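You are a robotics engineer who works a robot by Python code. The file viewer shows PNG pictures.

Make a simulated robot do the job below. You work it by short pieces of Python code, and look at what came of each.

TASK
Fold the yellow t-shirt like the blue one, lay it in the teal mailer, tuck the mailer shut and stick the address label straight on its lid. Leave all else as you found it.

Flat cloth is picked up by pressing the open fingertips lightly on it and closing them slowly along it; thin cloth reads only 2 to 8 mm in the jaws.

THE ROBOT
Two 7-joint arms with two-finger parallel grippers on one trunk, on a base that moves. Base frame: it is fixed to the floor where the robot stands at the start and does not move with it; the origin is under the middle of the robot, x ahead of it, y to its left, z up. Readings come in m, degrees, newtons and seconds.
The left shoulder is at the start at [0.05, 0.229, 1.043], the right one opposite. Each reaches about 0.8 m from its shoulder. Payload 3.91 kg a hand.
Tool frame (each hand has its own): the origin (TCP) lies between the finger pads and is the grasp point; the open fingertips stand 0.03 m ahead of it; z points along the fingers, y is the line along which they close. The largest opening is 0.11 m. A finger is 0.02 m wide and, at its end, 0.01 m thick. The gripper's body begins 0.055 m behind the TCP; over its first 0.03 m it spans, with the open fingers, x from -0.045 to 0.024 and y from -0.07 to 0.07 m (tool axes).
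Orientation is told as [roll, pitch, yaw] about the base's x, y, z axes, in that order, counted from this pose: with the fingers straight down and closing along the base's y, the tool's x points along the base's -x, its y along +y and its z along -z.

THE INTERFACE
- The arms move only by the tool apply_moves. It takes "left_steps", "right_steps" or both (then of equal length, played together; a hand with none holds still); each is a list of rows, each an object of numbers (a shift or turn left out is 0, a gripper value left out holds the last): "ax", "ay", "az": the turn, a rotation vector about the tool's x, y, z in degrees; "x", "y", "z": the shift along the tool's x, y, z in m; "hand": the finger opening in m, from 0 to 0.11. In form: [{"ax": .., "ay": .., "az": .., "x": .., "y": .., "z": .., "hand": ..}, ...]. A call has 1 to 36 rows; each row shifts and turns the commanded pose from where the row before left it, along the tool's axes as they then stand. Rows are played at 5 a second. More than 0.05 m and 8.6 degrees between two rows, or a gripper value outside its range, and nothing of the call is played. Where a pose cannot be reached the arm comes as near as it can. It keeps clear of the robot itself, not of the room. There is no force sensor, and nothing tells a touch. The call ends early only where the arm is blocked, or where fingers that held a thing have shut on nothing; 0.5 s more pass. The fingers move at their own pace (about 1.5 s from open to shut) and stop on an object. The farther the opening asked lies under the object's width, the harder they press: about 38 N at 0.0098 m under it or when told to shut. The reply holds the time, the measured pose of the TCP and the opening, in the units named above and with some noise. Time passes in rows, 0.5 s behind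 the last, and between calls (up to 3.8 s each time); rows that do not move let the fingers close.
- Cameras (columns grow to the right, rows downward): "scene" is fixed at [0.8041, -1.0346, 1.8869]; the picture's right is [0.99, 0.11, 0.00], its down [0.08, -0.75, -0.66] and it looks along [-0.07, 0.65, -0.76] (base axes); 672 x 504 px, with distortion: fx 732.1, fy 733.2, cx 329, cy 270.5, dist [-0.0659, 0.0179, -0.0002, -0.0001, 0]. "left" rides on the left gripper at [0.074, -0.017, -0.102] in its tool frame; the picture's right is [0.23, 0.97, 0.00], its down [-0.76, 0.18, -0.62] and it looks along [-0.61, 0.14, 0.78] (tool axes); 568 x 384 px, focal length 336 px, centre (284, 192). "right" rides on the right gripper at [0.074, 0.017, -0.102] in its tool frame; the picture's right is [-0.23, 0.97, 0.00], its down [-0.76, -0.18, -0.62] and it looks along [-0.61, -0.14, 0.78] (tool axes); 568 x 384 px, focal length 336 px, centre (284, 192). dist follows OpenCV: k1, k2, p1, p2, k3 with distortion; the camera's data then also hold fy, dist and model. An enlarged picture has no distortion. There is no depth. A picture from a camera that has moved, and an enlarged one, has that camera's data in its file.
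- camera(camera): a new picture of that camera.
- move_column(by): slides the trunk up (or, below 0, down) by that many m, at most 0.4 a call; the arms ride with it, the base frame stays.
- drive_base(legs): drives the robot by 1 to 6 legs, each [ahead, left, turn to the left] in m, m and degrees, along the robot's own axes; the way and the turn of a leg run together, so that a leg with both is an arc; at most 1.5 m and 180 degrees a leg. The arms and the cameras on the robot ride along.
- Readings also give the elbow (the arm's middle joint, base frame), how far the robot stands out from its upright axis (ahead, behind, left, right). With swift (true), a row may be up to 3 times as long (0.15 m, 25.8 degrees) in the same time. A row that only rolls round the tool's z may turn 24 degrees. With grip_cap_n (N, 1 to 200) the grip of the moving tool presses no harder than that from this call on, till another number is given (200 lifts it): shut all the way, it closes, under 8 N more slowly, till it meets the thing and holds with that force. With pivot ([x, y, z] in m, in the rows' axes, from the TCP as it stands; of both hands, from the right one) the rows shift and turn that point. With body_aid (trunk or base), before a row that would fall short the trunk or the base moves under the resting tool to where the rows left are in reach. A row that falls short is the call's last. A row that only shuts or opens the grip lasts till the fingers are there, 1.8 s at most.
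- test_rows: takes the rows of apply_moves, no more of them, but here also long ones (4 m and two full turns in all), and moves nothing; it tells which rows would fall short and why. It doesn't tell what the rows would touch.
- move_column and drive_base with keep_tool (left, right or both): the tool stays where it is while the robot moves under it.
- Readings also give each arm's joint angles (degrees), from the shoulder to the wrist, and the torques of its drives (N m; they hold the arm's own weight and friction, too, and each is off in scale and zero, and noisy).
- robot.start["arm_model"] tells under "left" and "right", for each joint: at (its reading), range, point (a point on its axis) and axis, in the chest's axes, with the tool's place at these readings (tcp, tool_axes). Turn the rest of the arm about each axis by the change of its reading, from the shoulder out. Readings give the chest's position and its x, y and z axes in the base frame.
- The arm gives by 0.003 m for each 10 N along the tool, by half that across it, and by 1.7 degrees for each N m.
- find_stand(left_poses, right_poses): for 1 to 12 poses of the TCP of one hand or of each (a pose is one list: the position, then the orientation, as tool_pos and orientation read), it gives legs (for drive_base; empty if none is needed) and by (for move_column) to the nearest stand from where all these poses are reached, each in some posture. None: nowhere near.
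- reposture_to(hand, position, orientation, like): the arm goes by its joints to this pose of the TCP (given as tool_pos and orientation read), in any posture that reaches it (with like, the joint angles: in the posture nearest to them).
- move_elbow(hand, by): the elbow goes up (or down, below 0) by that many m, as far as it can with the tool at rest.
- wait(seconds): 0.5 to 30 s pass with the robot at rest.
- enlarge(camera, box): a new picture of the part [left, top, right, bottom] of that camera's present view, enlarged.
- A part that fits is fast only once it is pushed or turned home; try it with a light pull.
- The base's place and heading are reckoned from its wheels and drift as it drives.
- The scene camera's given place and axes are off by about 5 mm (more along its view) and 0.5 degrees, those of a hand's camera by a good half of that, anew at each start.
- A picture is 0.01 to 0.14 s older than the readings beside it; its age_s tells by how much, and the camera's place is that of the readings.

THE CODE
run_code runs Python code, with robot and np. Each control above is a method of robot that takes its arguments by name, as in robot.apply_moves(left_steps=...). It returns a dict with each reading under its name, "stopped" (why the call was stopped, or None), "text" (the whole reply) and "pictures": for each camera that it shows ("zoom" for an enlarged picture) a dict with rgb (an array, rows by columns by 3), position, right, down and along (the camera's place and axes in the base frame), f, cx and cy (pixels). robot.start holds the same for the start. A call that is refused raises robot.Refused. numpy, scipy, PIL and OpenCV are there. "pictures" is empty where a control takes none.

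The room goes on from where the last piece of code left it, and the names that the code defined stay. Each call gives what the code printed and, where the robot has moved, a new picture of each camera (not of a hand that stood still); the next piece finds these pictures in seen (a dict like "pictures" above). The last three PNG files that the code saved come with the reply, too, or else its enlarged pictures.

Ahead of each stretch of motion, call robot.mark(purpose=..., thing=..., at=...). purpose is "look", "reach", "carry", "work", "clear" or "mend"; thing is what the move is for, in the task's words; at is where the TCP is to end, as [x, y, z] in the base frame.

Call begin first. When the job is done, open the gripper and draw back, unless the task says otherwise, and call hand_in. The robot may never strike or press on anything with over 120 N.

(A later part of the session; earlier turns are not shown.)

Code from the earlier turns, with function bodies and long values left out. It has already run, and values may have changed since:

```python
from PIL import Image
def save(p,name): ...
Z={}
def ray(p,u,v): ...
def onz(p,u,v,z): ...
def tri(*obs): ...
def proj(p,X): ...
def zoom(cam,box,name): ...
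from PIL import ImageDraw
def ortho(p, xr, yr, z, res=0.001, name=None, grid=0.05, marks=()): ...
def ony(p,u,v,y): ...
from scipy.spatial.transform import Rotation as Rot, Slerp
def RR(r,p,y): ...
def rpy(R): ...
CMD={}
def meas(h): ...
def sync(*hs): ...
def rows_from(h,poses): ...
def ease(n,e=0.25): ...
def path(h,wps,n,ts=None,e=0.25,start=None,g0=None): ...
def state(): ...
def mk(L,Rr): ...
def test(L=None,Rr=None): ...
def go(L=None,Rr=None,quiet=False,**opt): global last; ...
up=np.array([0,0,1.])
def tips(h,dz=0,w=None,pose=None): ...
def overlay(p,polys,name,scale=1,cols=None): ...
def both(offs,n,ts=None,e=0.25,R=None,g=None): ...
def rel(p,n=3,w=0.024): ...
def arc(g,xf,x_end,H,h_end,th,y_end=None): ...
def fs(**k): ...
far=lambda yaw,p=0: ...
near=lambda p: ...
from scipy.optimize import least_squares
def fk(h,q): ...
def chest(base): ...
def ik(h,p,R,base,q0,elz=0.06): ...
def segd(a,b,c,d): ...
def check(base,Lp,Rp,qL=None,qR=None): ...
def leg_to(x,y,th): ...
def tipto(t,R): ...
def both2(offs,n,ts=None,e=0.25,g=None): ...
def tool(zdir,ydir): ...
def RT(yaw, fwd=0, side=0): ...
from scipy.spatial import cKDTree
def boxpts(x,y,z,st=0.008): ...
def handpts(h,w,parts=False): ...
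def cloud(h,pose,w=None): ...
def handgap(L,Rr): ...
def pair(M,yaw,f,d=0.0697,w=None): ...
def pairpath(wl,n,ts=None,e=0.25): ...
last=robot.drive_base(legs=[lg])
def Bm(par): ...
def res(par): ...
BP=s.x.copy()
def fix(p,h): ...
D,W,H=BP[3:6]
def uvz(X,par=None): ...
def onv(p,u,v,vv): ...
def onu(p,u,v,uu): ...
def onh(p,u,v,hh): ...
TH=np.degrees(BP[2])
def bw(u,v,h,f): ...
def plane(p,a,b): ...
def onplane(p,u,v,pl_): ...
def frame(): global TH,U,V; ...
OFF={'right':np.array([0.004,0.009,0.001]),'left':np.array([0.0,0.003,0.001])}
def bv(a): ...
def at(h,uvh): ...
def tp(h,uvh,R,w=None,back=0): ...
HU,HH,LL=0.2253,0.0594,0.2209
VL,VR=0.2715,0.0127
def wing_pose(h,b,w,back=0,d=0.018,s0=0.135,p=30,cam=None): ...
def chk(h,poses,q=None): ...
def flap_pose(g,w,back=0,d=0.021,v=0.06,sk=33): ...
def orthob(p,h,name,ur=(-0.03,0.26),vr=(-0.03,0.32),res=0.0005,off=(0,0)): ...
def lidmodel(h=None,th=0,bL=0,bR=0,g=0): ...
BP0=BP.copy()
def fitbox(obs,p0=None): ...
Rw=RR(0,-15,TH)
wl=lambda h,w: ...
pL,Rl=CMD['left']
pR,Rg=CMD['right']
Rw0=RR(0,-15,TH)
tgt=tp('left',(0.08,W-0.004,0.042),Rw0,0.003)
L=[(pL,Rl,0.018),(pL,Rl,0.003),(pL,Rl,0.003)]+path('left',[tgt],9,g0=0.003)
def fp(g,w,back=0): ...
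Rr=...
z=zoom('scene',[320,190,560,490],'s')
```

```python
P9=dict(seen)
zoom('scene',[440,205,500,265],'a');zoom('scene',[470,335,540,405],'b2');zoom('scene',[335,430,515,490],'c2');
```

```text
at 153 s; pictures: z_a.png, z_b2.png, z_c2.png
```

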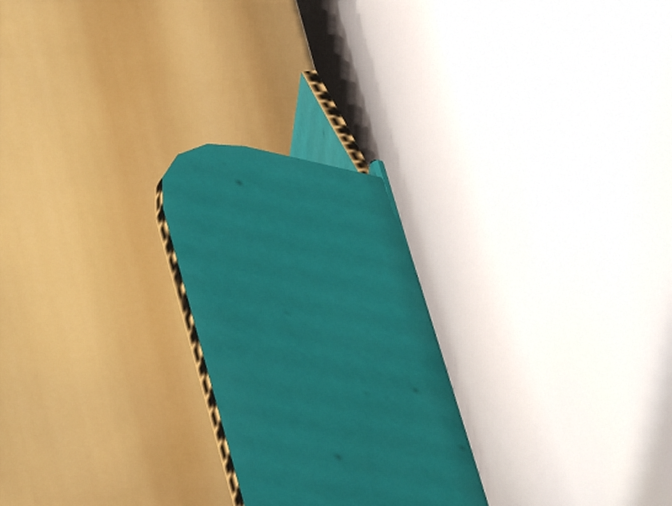

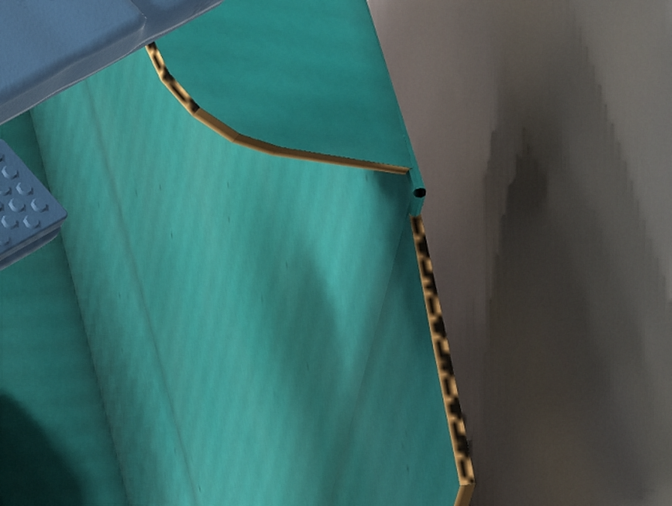

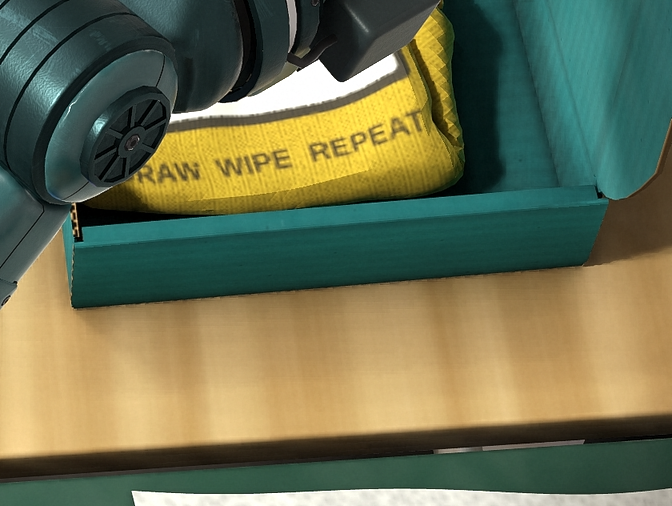

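```python
def lidpt(th,s,v,n=0):
    t=np.radians(th);return np.array([HU-s*np.sin(t)-n*np.cos(t),v,HH+s*np.cos(t)-n*np.sin(t)])
def feat(name,x):
    th,g,bL,bR=x[3:7];c=lambda a:np.cos(np.radians(a));s=lambda a:np.sin(np.radians(a))
    return {'FRb':(0,0,0),'BRb':(D,0,0),'FRt':(0,0,H),'BRt':(D,0,H),'FLt':(0,W,H),'BLt':(D,W,H),'FLb':(0,W,0),
      'cR':lidpt(th,LL,VR),'cL':lidpt(th,LL,VL),
      'fR':lidpt(th,LL+0.045*c(g),0.0251,0.045*s(g)),'fL':lidpt(th,LL+0.045*c(g),W-0.0251,0.045*s(g)),
      'wR':lidpt(th,LL-0.0234,VR-0.049*c(bR),0.049*s(bR)),'wL':lidpt(th,LL-0.0234,VL+0.049*c(bL),0.049*s(bL))}[name]
ST=np.r_[BP[:3],0,80,0,0]
def fitall(obs,x0=None):
    x0=ST if x0 is None else np.array(x0,float)
    def r(x): return np.r_[np.concatenate([(proj(c,Bm(x)(*feat(n,x)))[0]-uv)/c['f']*1400 for c,uv,n in obs]),(x-x0)[3:]*0.002]
    s=least_squares(r,x0,x_scale=[.001,.001,.005,1,1,1,1])
    print('box',s.x[:2],round(np.degrees(s.x[2]),2),'lid,flap,wingL,wingR',np.round(s.x[3:],1),'res',np.round(s.fun[:-4],1),'moved',uvz(Bm(s.x)(D/2,W/2,0),BP0)[:2]-[D/2,W/2])
    return s.x
ST=fitall([(Z['c2'],(73,306),'FRb'),(Z['c2'],(584,265),'BRb'),(Z['c2'],(608,200),'BRt'),(Z['s'],(163,209),'FLt'),
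  (Z['a'],(377,168),'cL'),(Z['b2'],(419,192),'cR'),(Z['a'],(160,180),'fL'),(Z['b2'],(196,113),'fR'),(Z['a'],(309,72),'wL'),(Z['b2'],(467,483),'wR')])
BP[:3]=ST[:3];frame()
```

```text
box [ 0.7864 -0.5117] 11.74 lid,flap,wingL,wingR [ 2.6 70.3 -0.9  0.5] res [-0.4  1.8  0.8 -0.2  0.7  0.4 -1.1 -1.6 -0.7  0.3 -0.  -0.7  2.2  0.4
 -1.3 -0.1  0.   0.5 -0.1 -1. ] moved [0.003  0.0015]
at 153 s; pictures: none, as the robot has not moved
```

```python
BPs=BP.copy();BP[:3]=BP0[:3];frame()
print('wing outline (s,w)',[np.round([x[2]-HH,VR-x[1]],4) for x in [onu(Z['lid2'],*q,HU-0.0015) for q in[(404,97),(421,230),(373,362),(356,377),(342,386),(330,388),(320,386),(312,378)]]])
BP[:3]=BPs[:3];frame()
z=Z['s'];I=Image.fromarray(z['rgb']).resize((1344,1012),Image.LANCZOS);d=ImageDraw.Draw(I)
for h in('left','right'):
    pts=handpts(h,last[h+'_gripper_width'],True);p,R=meas(h)
    for k,c in(('cam','red'),('body','yellow')):
        for u_,v_ in (proj(z,pts[k]@R.T+p-bv(OFF[h]))+0.5)*2: d.point((u_,v_),fill=c)
I.save('ov_s.png')
for q in[(262,64),(541,102),(476,350),(178,310)]:print('block top',uvz(onz(Z['lab'],*q,0.853)))
for q in[(156,90),(101,248),(415,290),(458,128)]:print('label',onz(Z['lab'],*q,0.854),uvz(onz(Z['lab'],*q,0.854)))
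```

```text
wing outline (s,w) [array([0.2188, 0.0042]), array([0.1968, 0.0487]), array([0.099 , 0.0512]), array([0.0715, 0.0435]), array([0.049 , 0.0359]), array([0.031 , 0.0275]), array([0.0169, 0.0193]), array([0.0076, 0.0106])]
block top [-0.1336  0.4099  0.0715]
block top [-0.0313  0.3815  0.0715]
block top [-0.0632  0.269   0.0715]
block top [-0.1668  0.2963  0.0715]
label [ 0.5355 -0.1556  0.854 ] [-0.1732  0.3997  0.0725]
label [ 0.5304 -0.2317  0.854 ] [-0.1937  0.3261  0.0725]
label [ 0.6448 -0.238   0.854 ] [-0.0829  0.2967  0.0725]
label [ 0.6495 -0.1614  0.854 ] [-0.0628  0.3708  0.0725]
at 153 s; pictures: ov_s.png
```

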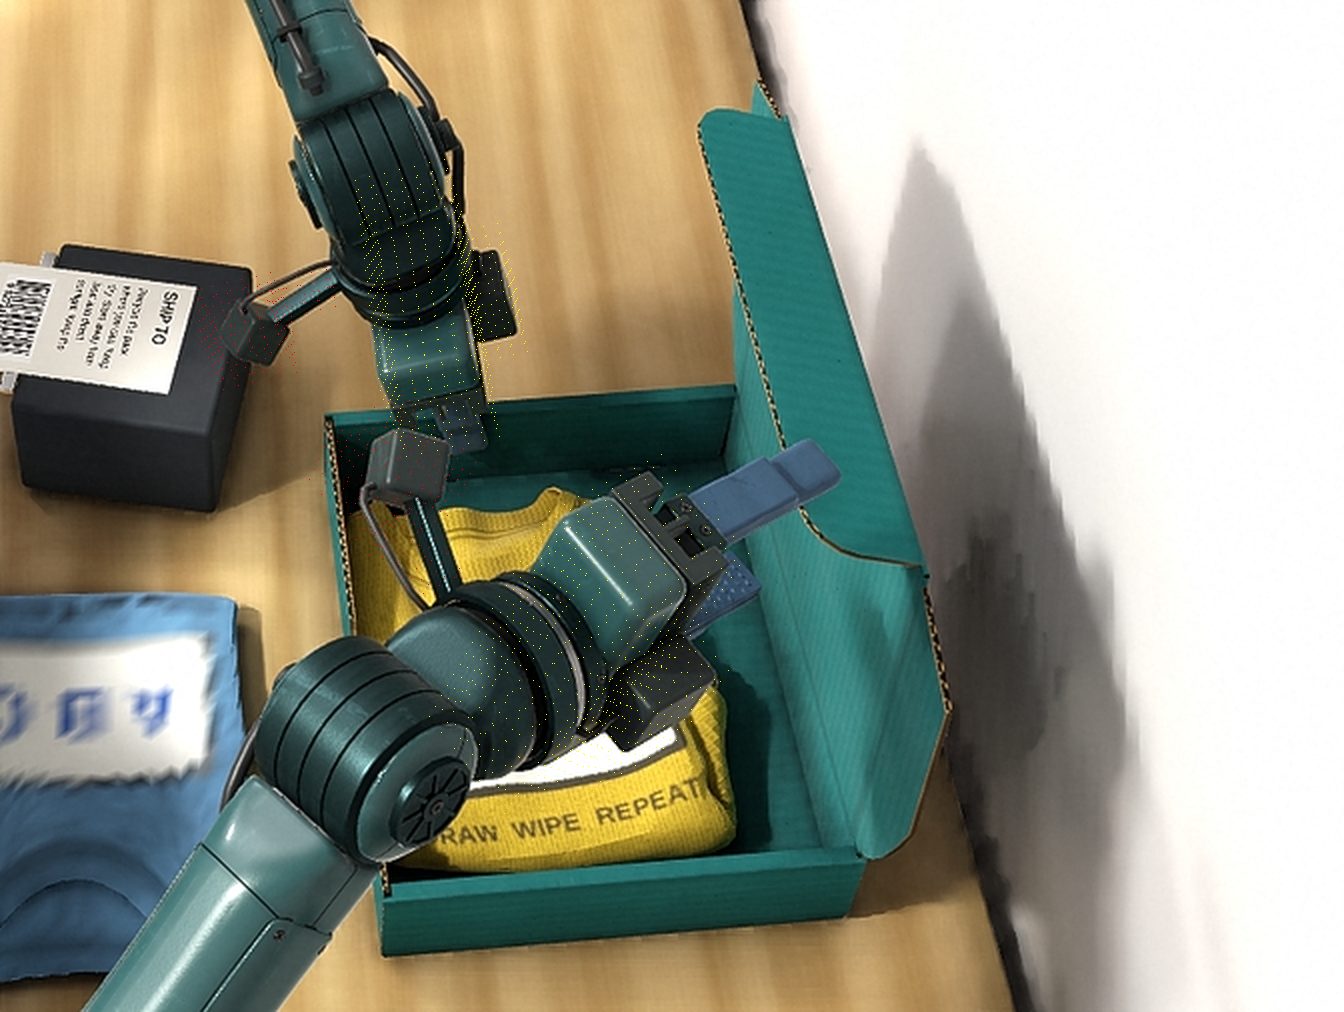

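```python
def lidax(th):
    t=np.radians(th);return np.array([-np.sin(t),0,np.cos(t)]),np.array([-np.cos(t),0,-np.sin(t)])
def wing_R(h,b,p,th=0):
    es,en=lidax(th);sg=1 if h=='left' else -1;br,pr_=np.radians(b),np.radians(p)
    dv=np.sin(br)*en+np.array([0,sg*np.cos(br),0])
    z=bv(-dv*np.cos(pr_)-es*np.sin(pr_));x=bv(-dv*np.sin(pr_)+es*np.cos(pr_))*(-1 if h=='left' else 1)
    return np.stack([x,np.cross(z,x),z],1),dv
def wing_pose(h,b,w,back=0,d=0.021,s0=0.14,p=30,th=2.6):
    R,dv=wing_R(h,b,p,th)
    return tp(h,lidpt(th,s0,VL if h=='left' else VR)+d*dv,R,w,back)
WS=np.array([0.004,0.0076,0.0169,0.031,0.049,0.0715,0.099,0.1968,0.2188]);WW=np.array([0,0.0106,0.0193,0.0275,0.036,0.0435,0.051,0.049,0.004])
def lidcloud(th,g,bL,bR,st=0.003):
    out={}
    S,Vv=np.meshgrid(np.arange(0,LL,st*2),np.linspace(VR,VL,45));out['lid']=np.array([lidpt(th,s,v) for s,v in zip(S.ravel(),Vv.ravel())])
    c,s_=np.cos(np.radians(g)),np.sin(np.radians(g))
    out['flap']=np.array([lidpt(th,LL+w*c,v,w*s_) for w in np.linspace(0,0.045,10) for v in np.linspace(0.015+0.01*(w/0.045)**4,W-0.015-0.01*(w/0.045)**4,50)])
    for k,v0,sg,b in(('wL',VL,1,bL),('wR',VR,-1,bR)):
        c,s_=np.cos(np.radians(b)),np.sin(np.radians(b))
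        out[k]=np.array([lidpt(th,s,v0+sg*w*c,w*s_) for s in np.arange(0.004,0.219,st) for w in np.linspace(0,np.interp(s,WS,WW),12)])
    return out
def toW(P): return Bm(BP)(0,0,0)+P[:,:1]*U+P[:,1:2]*V+P[:,2:]*up
blk=[onz(Z['lab'],*q,0.853) for q in[(262,64),(541,102),(476,350),(178,310)]]
lab=[onz(Z['lab'],*q,0.854) for q in[(156,90),(458,128),(415,290),(101,248)]]
def quad(c,n=22): 
    t=np.linspace(0,1,n);return np.array([(1-a)*((1-b)*c[0]+b*c[1])+a*((1-b)*c[3]+b*c[2]) for a in t for b in t])
blue=quad([np.array(x) for x in[(0.52,-0.352,0.812),(0.695,-0.326,0.812),(0.73,-0.53,0.812),(0.548,-0.56,0.812)]])
def rimcloud():
    return np.array([(u,v,H) for u in np.arange(0,D,0.004) for v in(0,0.008,W-0.008,W)]+[(u,v,H) for v in np.arange(0,W,0.004) for u in(0,0.003)])
def clear(h,poses,states,skip=()):
    res={}
    for i,(pz,stt) in enumerate(zip(poses,states)):
        env={k:toW(v) for k,v in lidcloud(*stt).items()};env['rim']=toW(rimcloud());env['block']=np.r_[quad(blk),quad(lab)];env['blue']=blue
        pts=handpts(h,pz[2] if pz[2] is not None else last[h+'_gripper_width'],True)
        for a_,P in pts.items():
            T=cKDTree(P@pz[1].T+pz[0]-bv(OFF[h]))
            for b_,E in env.items():
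                dd=T.query(E)[0].min()
                if dd<0.02 and (a_,b_) not in skip and dd<res.get((a_,b_),(9,))[0]:res[(a_,b_)]=(round(float(dd),4),i)
    print(h,res)
pL,Rl=CMD['left'];pR,Rg=CMD['right']
L1=[(pL,Rl,0.018),(pL+0.003*up,Rl,0.028)]
L1+=path('left',[(pL+0.05*up,Rl,0.034),tp('left',(0.125,0.35,0.19),wing_R('left',52,48)[0],0.06),wing_pose('left',30,0.068,back=0.045)],19,start=L1[-1][:2],g0=0.028,ts=[0.2,0.65,1],e=0.15)
R1=path('right',[tp('right',(0.145,-0.025,0.27),Rot.from_matrix(np.array([Rg,wing_R('right',30,30)[0]])).mean().as_matrix(),0.068),wing_pose('right',30,0.068,back=0.045)],21,ts=[0.5,1],e=0.2)
S0_=(2.6,70,0,0)
clear('left',L1,[S0_]*len(L1));clear('right',R1,[S0_]*len(R1))
tw=[(30,0.068),(40,0.005),(55,0.005),(70,0.005),(85,0.005),(97,0.005)]
for h in('left','right'):clear(h,[wing_pose(h,b,w) for b,w in tw],[(2.6,70,b*(w<0.01),b*(w<0.01)) for b,w in tw])
print(handgap(*[[wing_pose(h,b,w) for b,w in tw] for h in('left','right')]))
test(L1+[wing_pose('left',b,w) for b,w in tw],R1+[wing_pose('right',b,w) for b,w in tw])
```

```text
left {('fing', 'rim'): (0.0045, 0), ('fing', 'wL'): (0.0152, 20)}
right {('fing', 'wR'): (0.0143, 18)}
left {('fing', 'wL'): (0.0025, 1), ('fing', 'lid'): (0.0147, 5)}
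right {('fing', 'wR'): (0.0025, 1), ('fing', 'lid'): (0.0147, 5)}
[0.237, 0.261, 0.233, 0.178, 0.128, 0.076]
left_steps 27 max step 0.045 15.0
right_steps 27 max step 0.045 15.0
every row is in reach
at 153 s; pictures: scene
```

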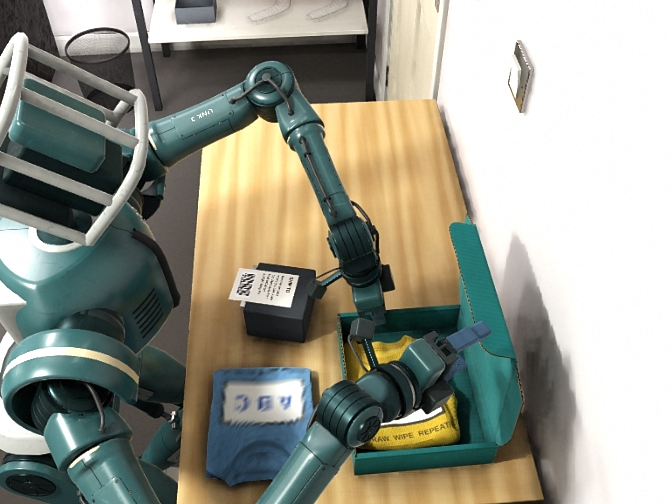

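```python
robot.mark(purpose='reach',thing="mailer's side wings",at=list(wing_pose('left',30,0)[0]))
go(L1,R1);
for h in('left','right'):
    p=fix(robot.camera(camera=h)['pictures'][h],h)
    overlay(p,lidmodel(h,2.6,0,0,70)[:3]+tips(h,w=0.068,pose=wing_pose(h,30,0.068)[:2]),f'ov_{h}.png',2,['red']*3+['blue']*2)
```

```text
left [ 0.8857 -0.1349  1.0162] [4.5, -61.4, -52.3] w 0.067 err mm [-0.4 -0.3 -1.1] deg 0.2
   q [99.0, 45.9, -91.1, 89.5, 117.1, -36.4, -26.3] tq [15.43, 0.2, 6.48, 1.33, 0.16, 0.94, 0.09] elb [0.512, 0.135, 1.077]
right [ 0.9722 -0.5267  1.0177] [4.3, 60.9, -104.2] w 0.0666 err mm [0.5 0.3 0.4] deg 0.5
   q [69.7, 48.7, -37.9, 68.5, -72.0, 76.2, -50.2] tq [12.32, 2.4, 5.72, 2.89, 0.49, -0.74, -0.15] elb [0.6531, -0.7458, 0.982]
t 157.7 base [0.3198, -0.3464, 10.7] chest [0.3187, -0.3465, 1.0413] stopped None
at 158 s; pictures: scene, right, left, ov_left.png, ov_right.png
```

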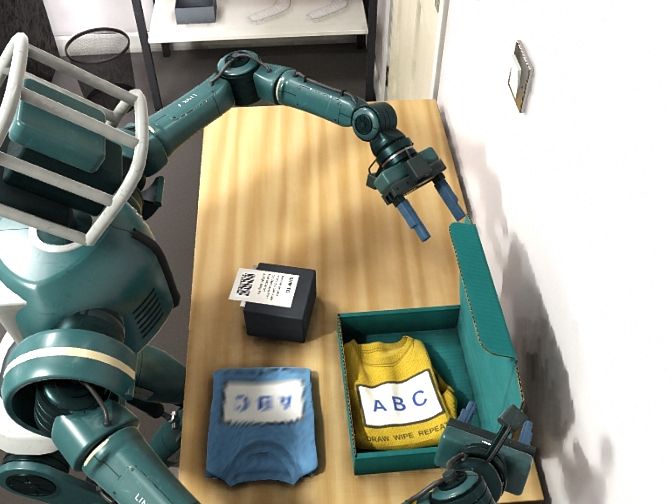

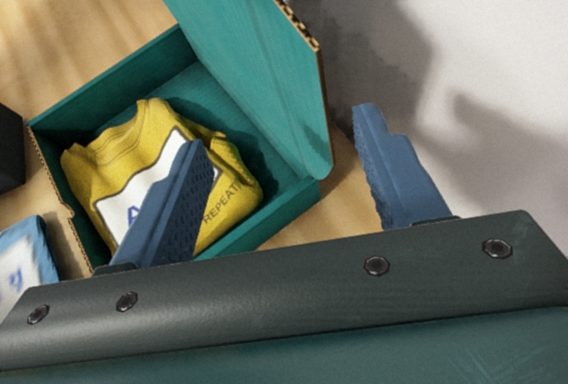

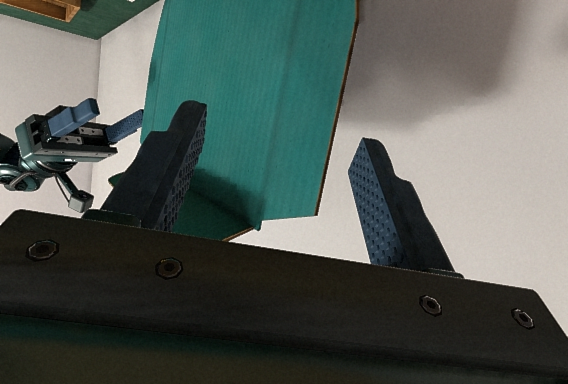

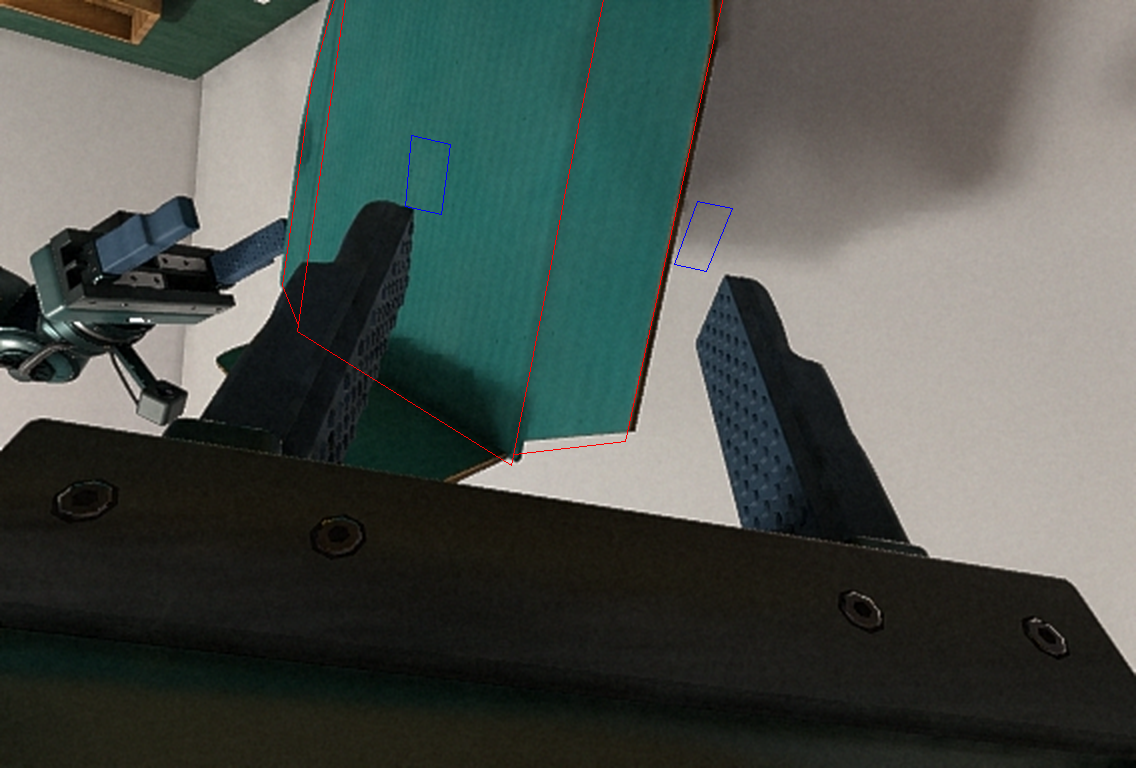

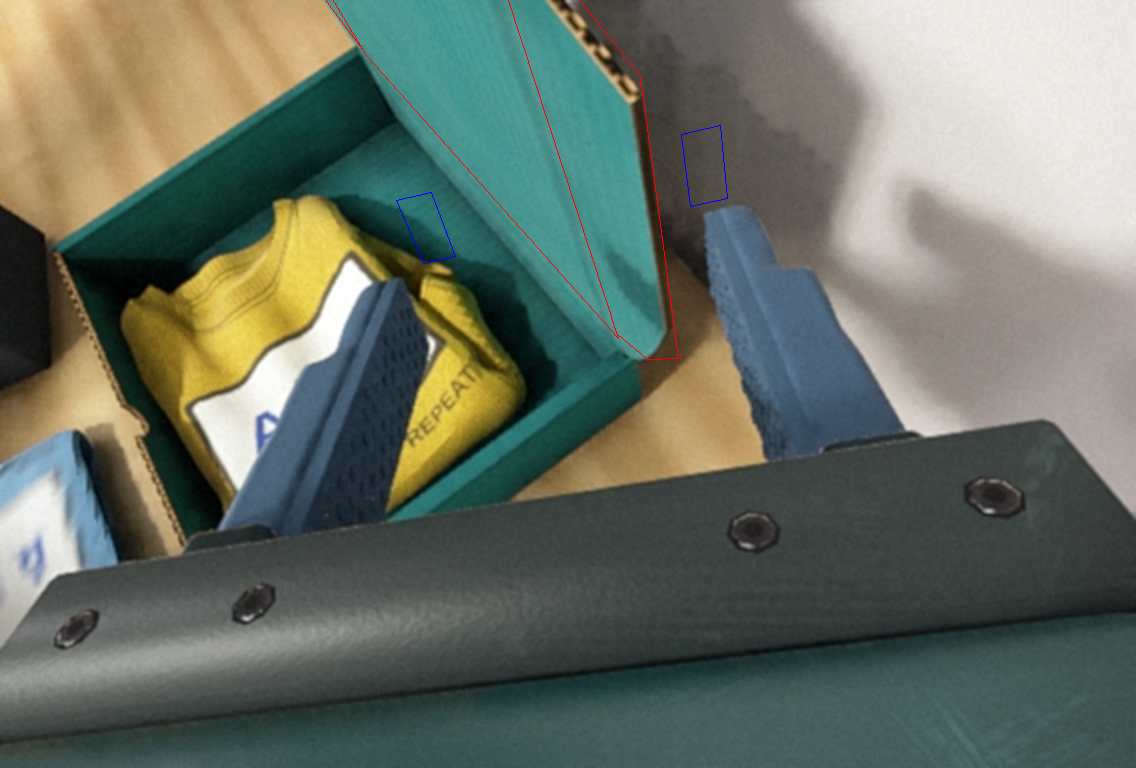

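```python
tw=[(30,0.068,0.036),(30,0.068,0.024),(30,0.068,0.012),(30,0.066,0.003),(30,0.056,0),(31,0.043,0),(33,0.030,0),(36,0.017,0),(40,0.005,0)]+[(b,0.005,0) for b in(46,53,60,67,74,81,88,94,98,99)]
L=[wing_pose('left',*t) for t in tw];Rr=[wing_pose('right',*t) for t in tw]
test(L,Rr)
robot.mark(purpose='work',thing="mailer's side wings",at=list(L[-1][0]))
go(L,Rr);
z=zoom('scene',[320,190,560,490],'s');overlay(z,lidmodel(None,2.6,97,97,70),'ov_s.png',2)
```

```text
left_steps 19 max step 0.012 7.0
right_steps 19 max step 0.012 7.0
every row is in reach
STOPPED t: 160.4
left_tool_pos: [0.9017, -0.1776, 0.9938]
left_orientation: [3.5, -61.7, -30.6]
left_gripper_width: 0.0068
left_joint angles: [111.0, 37.0, -110.4, 98.7, 62.8, -26.8, 47.6]
left_joint torques: [14.43, -1.71, 6.94, 0.62, -0.32, 0.87, 0.13]
left_elbow: [0.5351, 0.1009, 1.128]
right_tool_pos: [0.9707, -0.4825, 0.9951]
right_orientation: [3.6, 61.9, -126.5]
right_gripper_width: 0.0058
right_joint angles: [63.9, 53.4, -44.0, 90.8, -93.9, 53.0, -14.8]
right_joint torques: [10.9, 1.56, 6.5, 3.1, 0.51, -0.83, -0.16]
right_elbow: [0.6321, -0.7659, 0.9679]
left joints allow a turn about the tool's z of: [310.0, -200.0]
right joints allow a turn about the tool's z of: [190.0, -150.0]
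trunk travel left (down, up): [-0.262, 0.241]
robot x, y, heading: [0.3198, -0.3464, 10.7]
stands out: [0.65, 0.3, 0.47, 0.54]
chest position: [0.3187, -0.3464, 1.0417]
chest axes: [[0.9834, 0.1817, 0.0], [-0.1817, 0.9834, 0.0], [0.0, 0.0, 1.0]]
stopped in row 11 (right hand): the held thing left the tool; the commanded pose is now the measured one
left [ 0.9017 -0.1776  0.9938] [3.5, -61.7, -30.6] w 0.0068 err mm [ 1.4 37.5 -0.8] deg 48.3
   q [111.0, 37.0, -110.4, 98.7, 62.8, -26.8, 47.6] tq [14.43, -1.71, 6.94, 0.62, -0.32, 0.87, 0.13] elb [0.5351, 0.1009, 1.128]
right [ 0.9707 -0.4825  0.9951] [3.6, 61.9, -126.5] w 0.0058 err mm [ 18.  -35.    0.5] deg 47.6
   q [63.9, 53.4, -44.0, 90.8, -93.9, 53.0, -14.8] tq [10.9, 1.56, 6.5, 3.1, 0.51, -0.83, -0.16] elb [0.6321, -0.7659, 0.9679]
t 160.4 base [0.3198, -0.3464, 10.7] chest [0.3187, -0.3464, 1.0417] stopped stopped in row 11 (right hand): the held thing left the tool; the commanded pose is now the measured one
at 160 s; pictures: scene, right, left, z_s.png, ov_s.png
```

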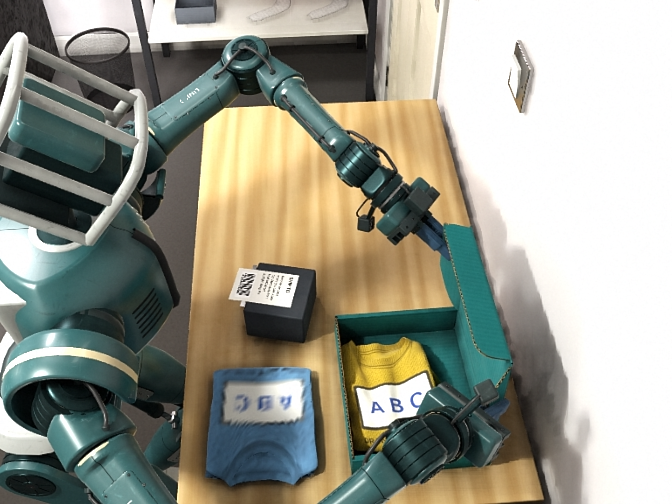

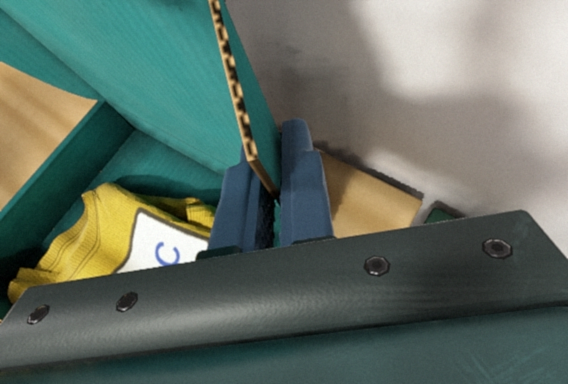

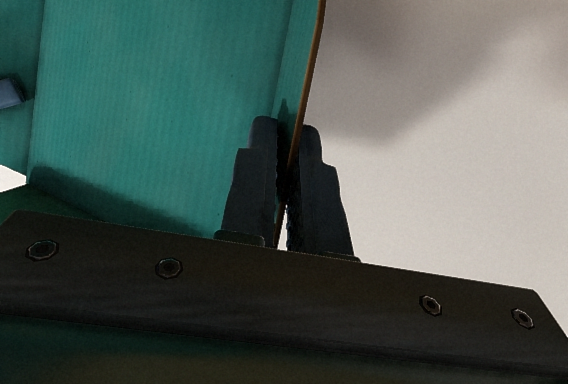

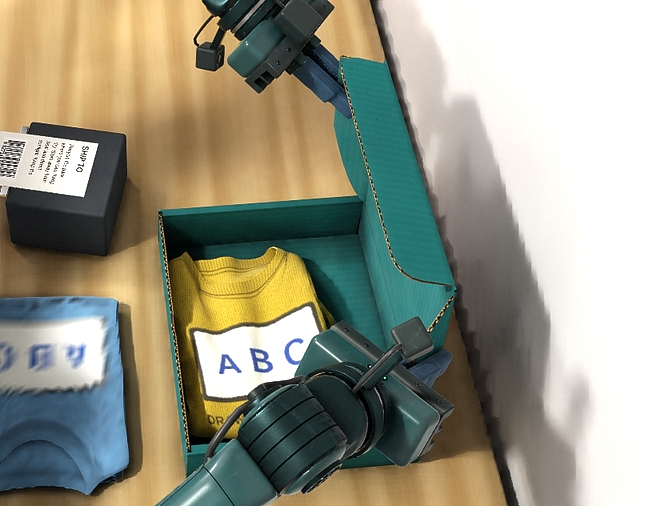

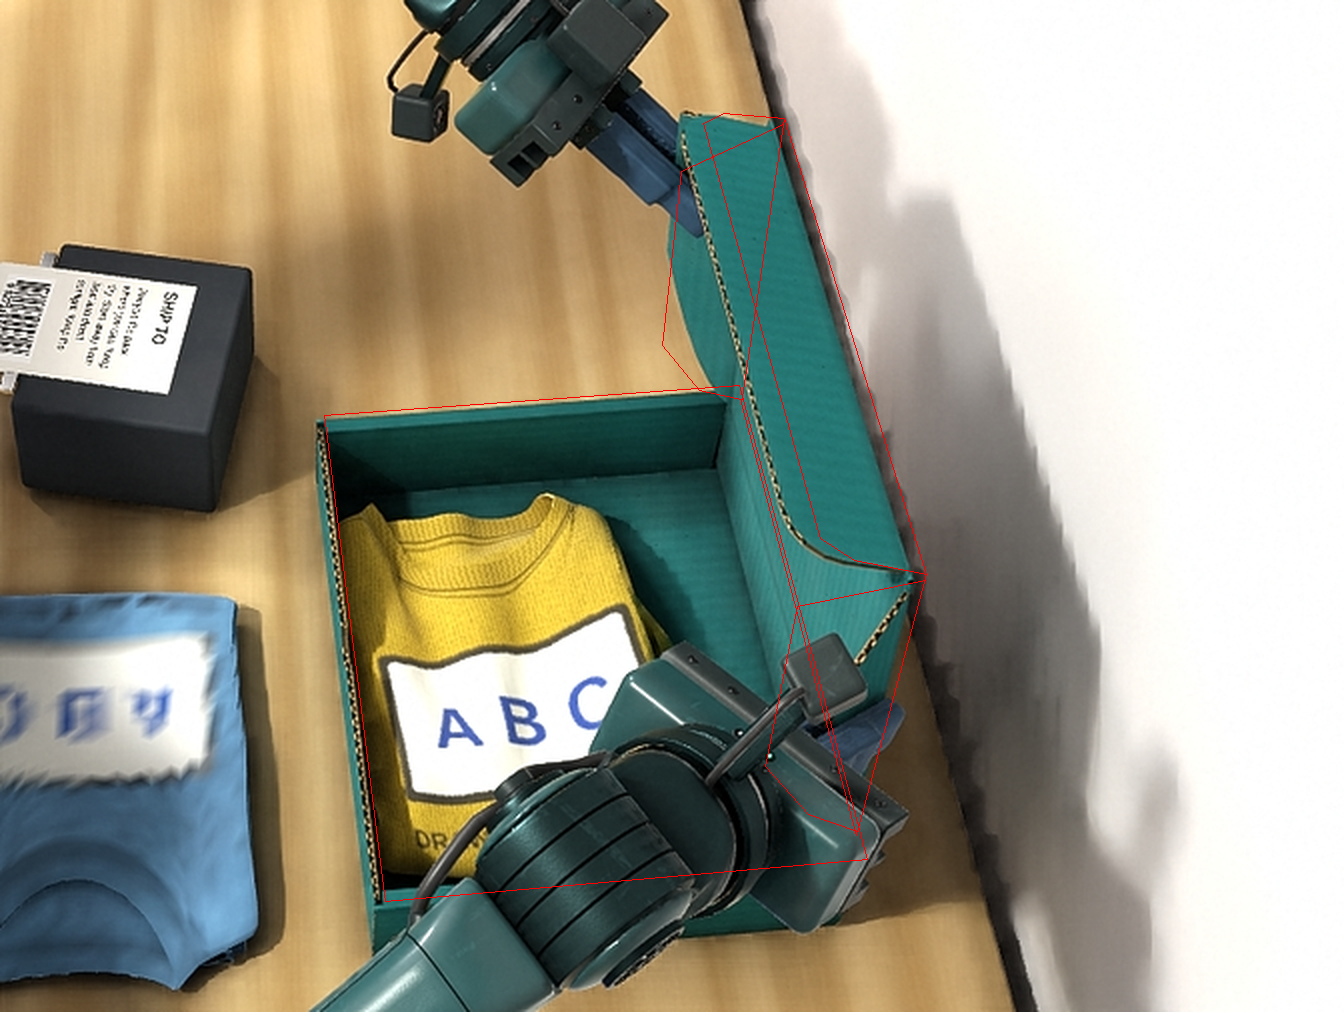

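```python
def go(L=None,Rr=None,quiet=False,**opt):
    global last
    last=robot.apply_moves(**mk(L,Rr),**opt)
    if last['stopped']:
        print('STOPPED',last['stopped']);sync(*[h for h,x in(('left',L),('right',Rr)) if x is not None])
    else:
        if L is not None:CMD['left']=(np.array(L[-1][0]),L[-1][1])
        if Rr is not None:CMD['right']=(np.array(Rr[-1][0]),Rr[-1][1])
    if not quiet:state()
    return last
sync()
for h in('left','right'):print(h,(wing_pose(h,51,0)[0]-CMD[h][0])*1000)
BP[:2]+=(-0.003*U-0.002*V)[:2]
tw=[(b,None,0) for b in(55,61,68,75,82,89,95,99,100)]
L=[wing_pose('left',*t) for t in tw];Rr=[wing_pose('right',*t) for t in tw]
test(L,Rr)
robot.mark(purpose='work',thing="mailer's side wings",at=list(L[-1][0]))
go(L,Rr);
z=zoom('scene',[320,190,560,490],'s');overlay(z,lidmodel(None,2.6,97,97,70),'ov_s.png',2)
```

```text
left [0.8118 0.6121 1.2842]
right [-0.8172  0.9162 -0.0158]
left_steps 9 max step 0.0059 7.0
right_steps 9 max step 0.0058 7.0
every row is in reach
STOPPED stopped in row 6 (left hand): the held thing left the tool; the commanded pose is now the measured one
left [ 0.8954 -0.2034  0.9951] [0.5, -62.7, 5.1] w 0.0061 err mm [0. 0. 0.] deg 0.0
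   q [107.1, 23.1, -103.0, 101.4, 40.3, -68.7, 88.9] tq [15.46, -0.31, 7.2, 0.59, -0.97, 0.66, 0.12] elb [0.584, 0.0411, 1.1242]
right [ 0.9526 -0.4637  0.9952] [0.0, 63.0, -162.1] w 0.0054 err mm [0. 0. 0.] deg 0.0
   q [63.9, 49.3, -48.7, 109.0, -142.4, 66.8, 43.4] tq [10.94, 0.51, 6.41, 2.73, -0.3, -1.03, -0.12] elb [0.645, -0.7482, 0.9601]
t 162.3 base [0.3198, -0.3464, 10.7] chest [0.3188, -0.3464, 1.0418] stopped stopped in row 6 (left hand): the held thing left the tool; the commanded pose is now the measured one
at 162 s; pictures: scene, right, left, z_s.png, ov_s.png
```

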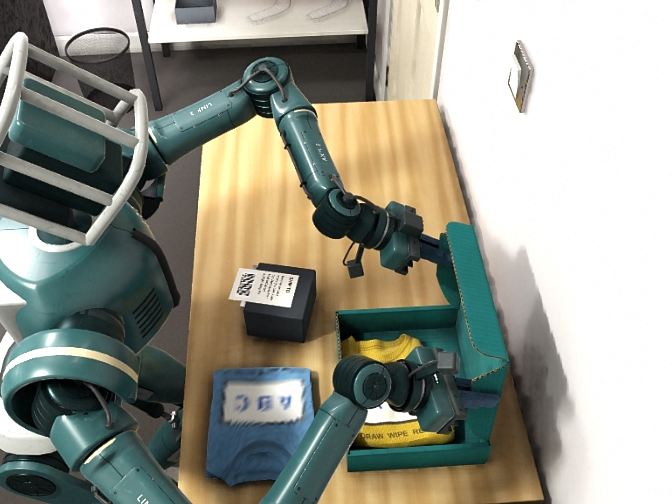

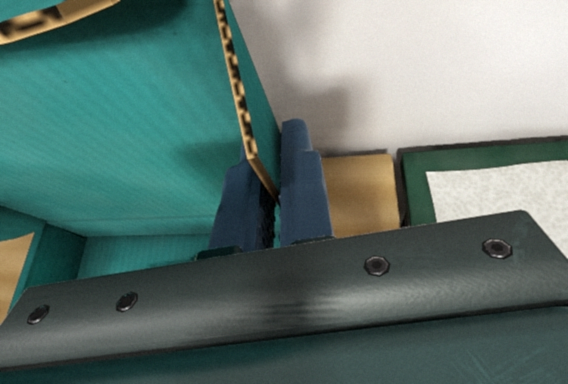

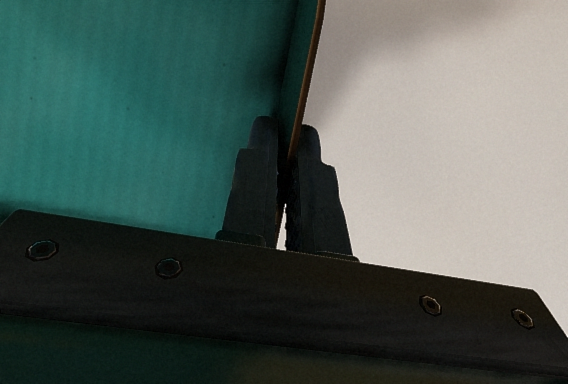

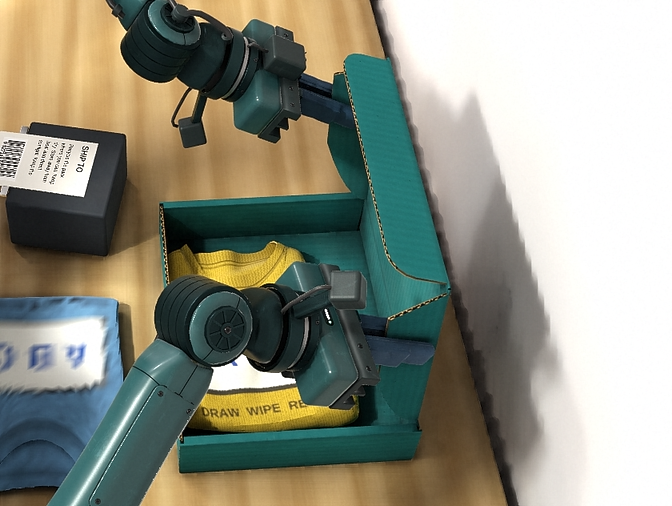

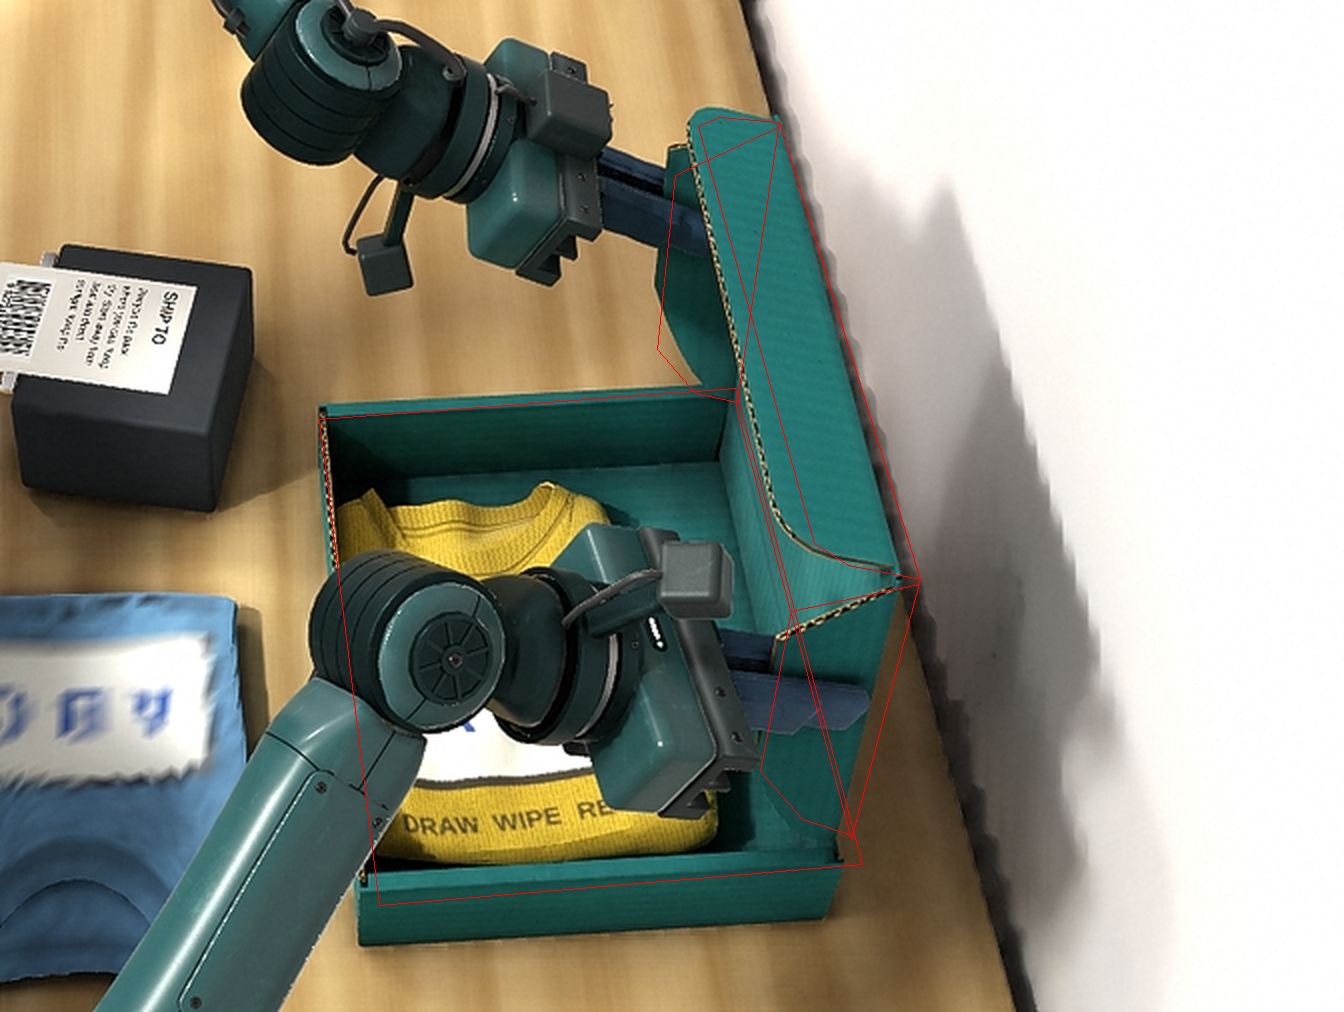

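```python
zoom('scene',[430,205,500,275],'a');zoom('scene',[455,335,535,405],'b2');zoom('scene',[335,430,515,490],'c2');
```

```text
at 162 s; pictures: z_a.png, z_b2.png, z_c2.png
```

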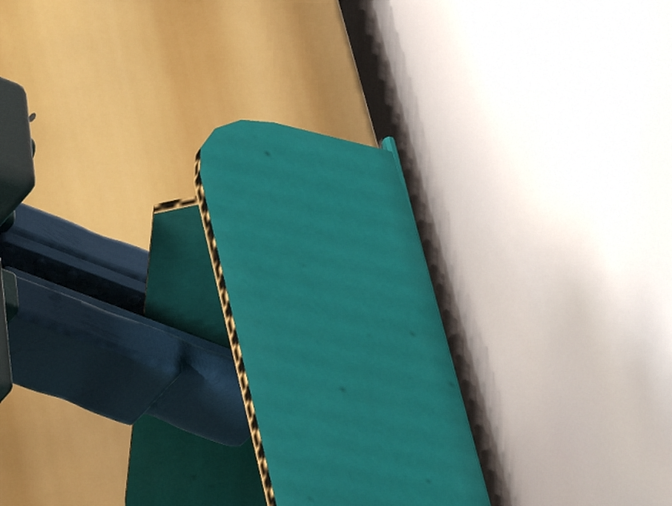

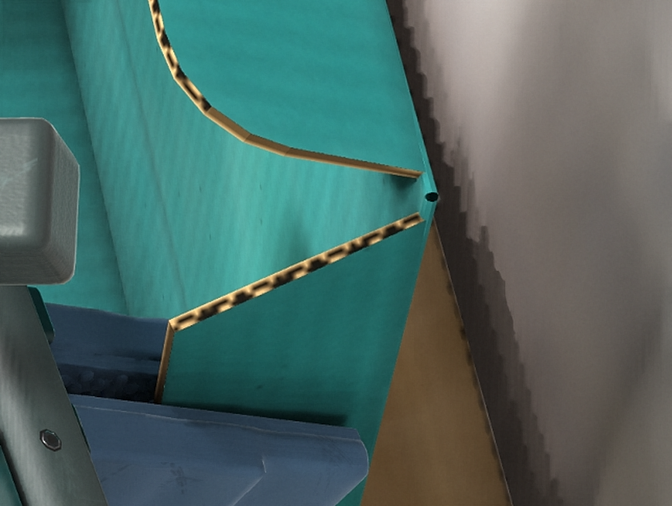

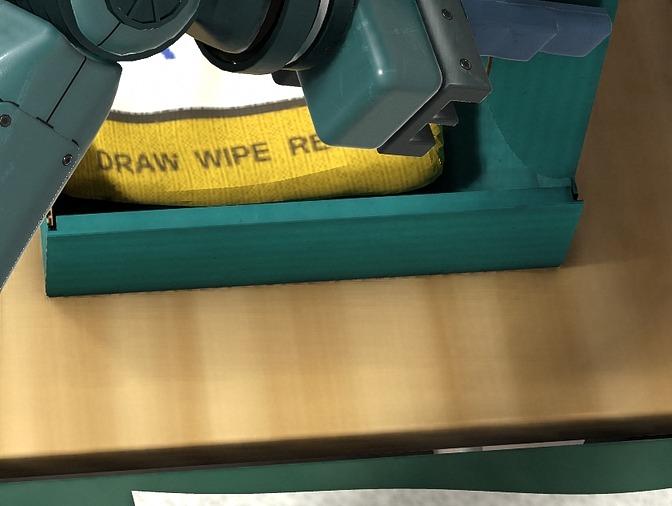

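```python
ST=fitall([(Z['c2'],(47,295),'FRb'),(Z['c2'],(559,266),'BRb'),(Z['c2'],(583,201),'BRt'),(Z['s'],(160,203),'FLt'),
  (Z['a'],(389,143),'cL'),(Z['b2'],(432,197),'cR'),(Z['a'],(198,152),'fL'),(Z['b2'],(207,110),'fR'),(Z['a'],(154,209),'wL'),(Z['b2'],(172,326),'wR')],np.r_[BP[:3],3,70,80,80])
BP[:3]=ST[:3];frame()
for h in('left','right'):
    p,R=meas(h);t=uvz(p+0.03*R[:,2])-OFF[h];print(h,'tip',t,'dir',R[:,2]@U,R[:,2]@V,'beta',np.degrees(np.arctan2(R[:,2]@U,abs(R[:,2]@V)*(1 if (R[:,2]@V<0)==(h=='left') else -1))),'crease',lidpt(ST[3],0.14,VL if h=='left' else VR))
```

```text
box [ 0.7744 -0.507 ] 10.07 lid,flap,wingL,wingR [ 2.9 70.6 80.4 78.1] res [-0.6  0.8  1.1  0.   0.5  0.6 -1.  -0.2 -0.8  0.4 -0.5 -1.5  2.5  0.2
 -1.6  0.1 -0.2 -0.   0.7 -0.3] moved [-0.0038  0.0049]
left tip [0.1988 0.2728 0.1988] dir 0.886004178229024 -0.06821438052832901 beta 85.59742374053408 crease [0.2182 0.2715 0.1992]
right tip [0.2055 0.0062 0.1991] dir 0.8826892751795818 0.12145892157095996 beta 82.16524441452623 crease [0.2182 0.0127 0.1992]
at 162 s; pictures: none, as the robot has not moved
```

```python
OFF['left'][1]=0.0015;OFF['right'][1]=0.0055
TH0=2.9
def push_pose(h,b,th,gap=0,bg=32,p=42,s0=0.165,w=0.028,thg=0,op=0.0):
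    R,_=wing_R(h,bg,p,thg);es,en=lidax(th);sg=1 if h=='left' else -1;br=np.radians(b)
    dv=np.sin(br)*en+np.array([0,sg*np.cos(br),0]);nin=np.cos(br)*en-np.array([0,sg*np.sin(br),0])
    C=at(h,lidpt(th,s0,VL if h=='left' else VR)+w*dv-(0.0015+gap)*nin)
    cs=np.array([R@[a,c,0.03] for a in(-0.009,0.009) for c in(-0.0085,0.0085)]);k=np.argmax(cs@bv([0,-sg,0]))
    deep=np.max(cs@bv(nin))-cs[k]@bv(nin)
    return (C-cs[k]-deep*bv(nin),R,op)
def wp(h,b,w,back=0): return wing_pose(h,b,w,back,d={'left':0.020,'right':0.016}[h],th=TH0)
seqs={};sts=[]
for h in('left','right'):
    s=[wp(h,b,None) for b in(89,96,102,106,107)]
    s+=[wp(h,*t) for t in[(103,0.013,0),(96,0.018,0.002),(88,0.022,0.005),(80,0.024,0.010),(72,0.024,0.017),(64,0.024,0.027),(57,0.022,0.038),(51,0.016,0.049),(46,0.006,0.056)]]
    s+=path(h,[push_pose(h,50,TH0,gap=0.018,w=0.058,s0=0.17),push_pose(h,50,TH0,gap=0.008,w=0.032)],9,start=s[-1][:2],g0=0.006,ts=[0.55,1],e=0.2)
    s=s[:14]+[(p,R,0.0) for p,R,_ in s[14:]]
    seqs[h]=s
sts=[(TH0,70,b,b) for b in[84,91,97,101,102,95,86,76,66,58,52,50,50,50]+[50]*9]
for h in('left','right'):clear(h,[(p,R,0.005 if w is None else w) for p,R,w in seqs[h]],sts)
for h in('left','right'):clear(h,seqs[h][11:],sts[11:])
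print(handgap(seqs['left'],seqs['right']))
dn=[(55,4),(70,8),(85,14),(98,22),(100,35),(100,50),(100,62),(100,70)]
for h in('left','right'):clear(h,[push_pose(h,b,t) for b,t in dn],[(t,70,b,b) for b,t in dn])
test(seqs['left']+[push_pose('left',b,t) for b,t in dn],seqs['right']+[push_pose('right',b,t) for b,t in dn])
```

```text
left {('fing', 'lid'): (0.0109, 4), ('fing', 'wL'): (0.0001, 9)}
right {('fing', 'lid'): (0.0072, 5), ('fing', 'wR'): (0.0003, 0)}
left {('fing', 'wL'): (0.0051, 0)}
right {('fing', 'wR'): (0.005, 0)}
[0.118, 0.084, 0.055, 0.037, 0.032, 0.05, 0.084, 0.121, 0.148, 0.18, 0.219, 0.26, 0.297, 0.322, 0.333, 0.345, 0.353, 0.356, 0.356, 0.351, 0.337, 0.318, 0.308]
left {('fing', 'wL'): (0.0008, 7), ('fing', 'lid'): (0.0147, 3), ('fing', 'rim'): (0.0162, 7)}
right {('fing', 'wR'): (0.0008, 7), ('fing', 'lid'): (0.0147, 3), ('fing', 'rim'): (0.0162, 7)}
left_steps 31 max step 0.0437 8.0
right_steps 31 max step 0.0437 8.0
every row is in reach
at 162 s; pictures: scene
```

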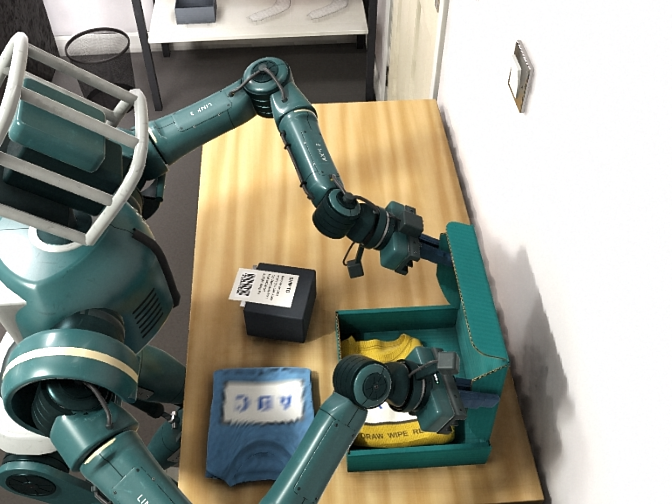

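```python
for h in('left','right'):
    s=[wp(h,b,None) for b in(89,96,102,106,107)]
    s+=[wp(h,*t) for t in[(103,0.013,0),(96,0.018,0.002),(88,0.022,0.005),(80,0.025,0.010),(72,0.025,0.018),(64,0.025,0.029),(57,0.025,0.041),(51,0.025,0.052),(47,0.025,0.058)]]
    seqs[h]=s
robot.mark(purpose='work',thing="mailer's side wings",at=list(seqs['left'][4][0]))
go(seqs['left'],seqs['right']);
z=zoom('scene',[320,190,560,490],'s');overlay(z,lidmodel(None,TH0,50,50,70),'ov_s.png',2)
```

```text
left [ 0.8585 -0.1491  1.0216] [4.4, -62.2, -36.7] w 0.0252 err mm [-0.2 -0.9 -0.5] deg 0.2
   q [117.1, 46.8, -112.0, 106.2, 79.1, -24.5, 29.4] tq [13.67, -1.77, 6.47, -0.31, -0.25, 0.73, 0.18] elb [0.4879, 0.1349, 1.1371]
right [ 0.9327 -0.5235  1.0225] [4.1, 61.8, -123.2] w 0.0255 err mm [0.2 0.9 0.2] deg 0.3
   q [65.9, 64.2, -45.0, 96.4, -81.6, 53.9, -19.6] tq [10.35, 2.35, 6.76, 1.51, 0.08, -0.86, -0.08] elb [0.5969, -0.8051, 0.9941]
t 165.5 base [0.3198, -0.3464, 10.7] chest [0.3188, -0.3465, 1.0414] stopped None
at 165 s; pictures: scene, right, left, z_s.png, ov_s.png
```

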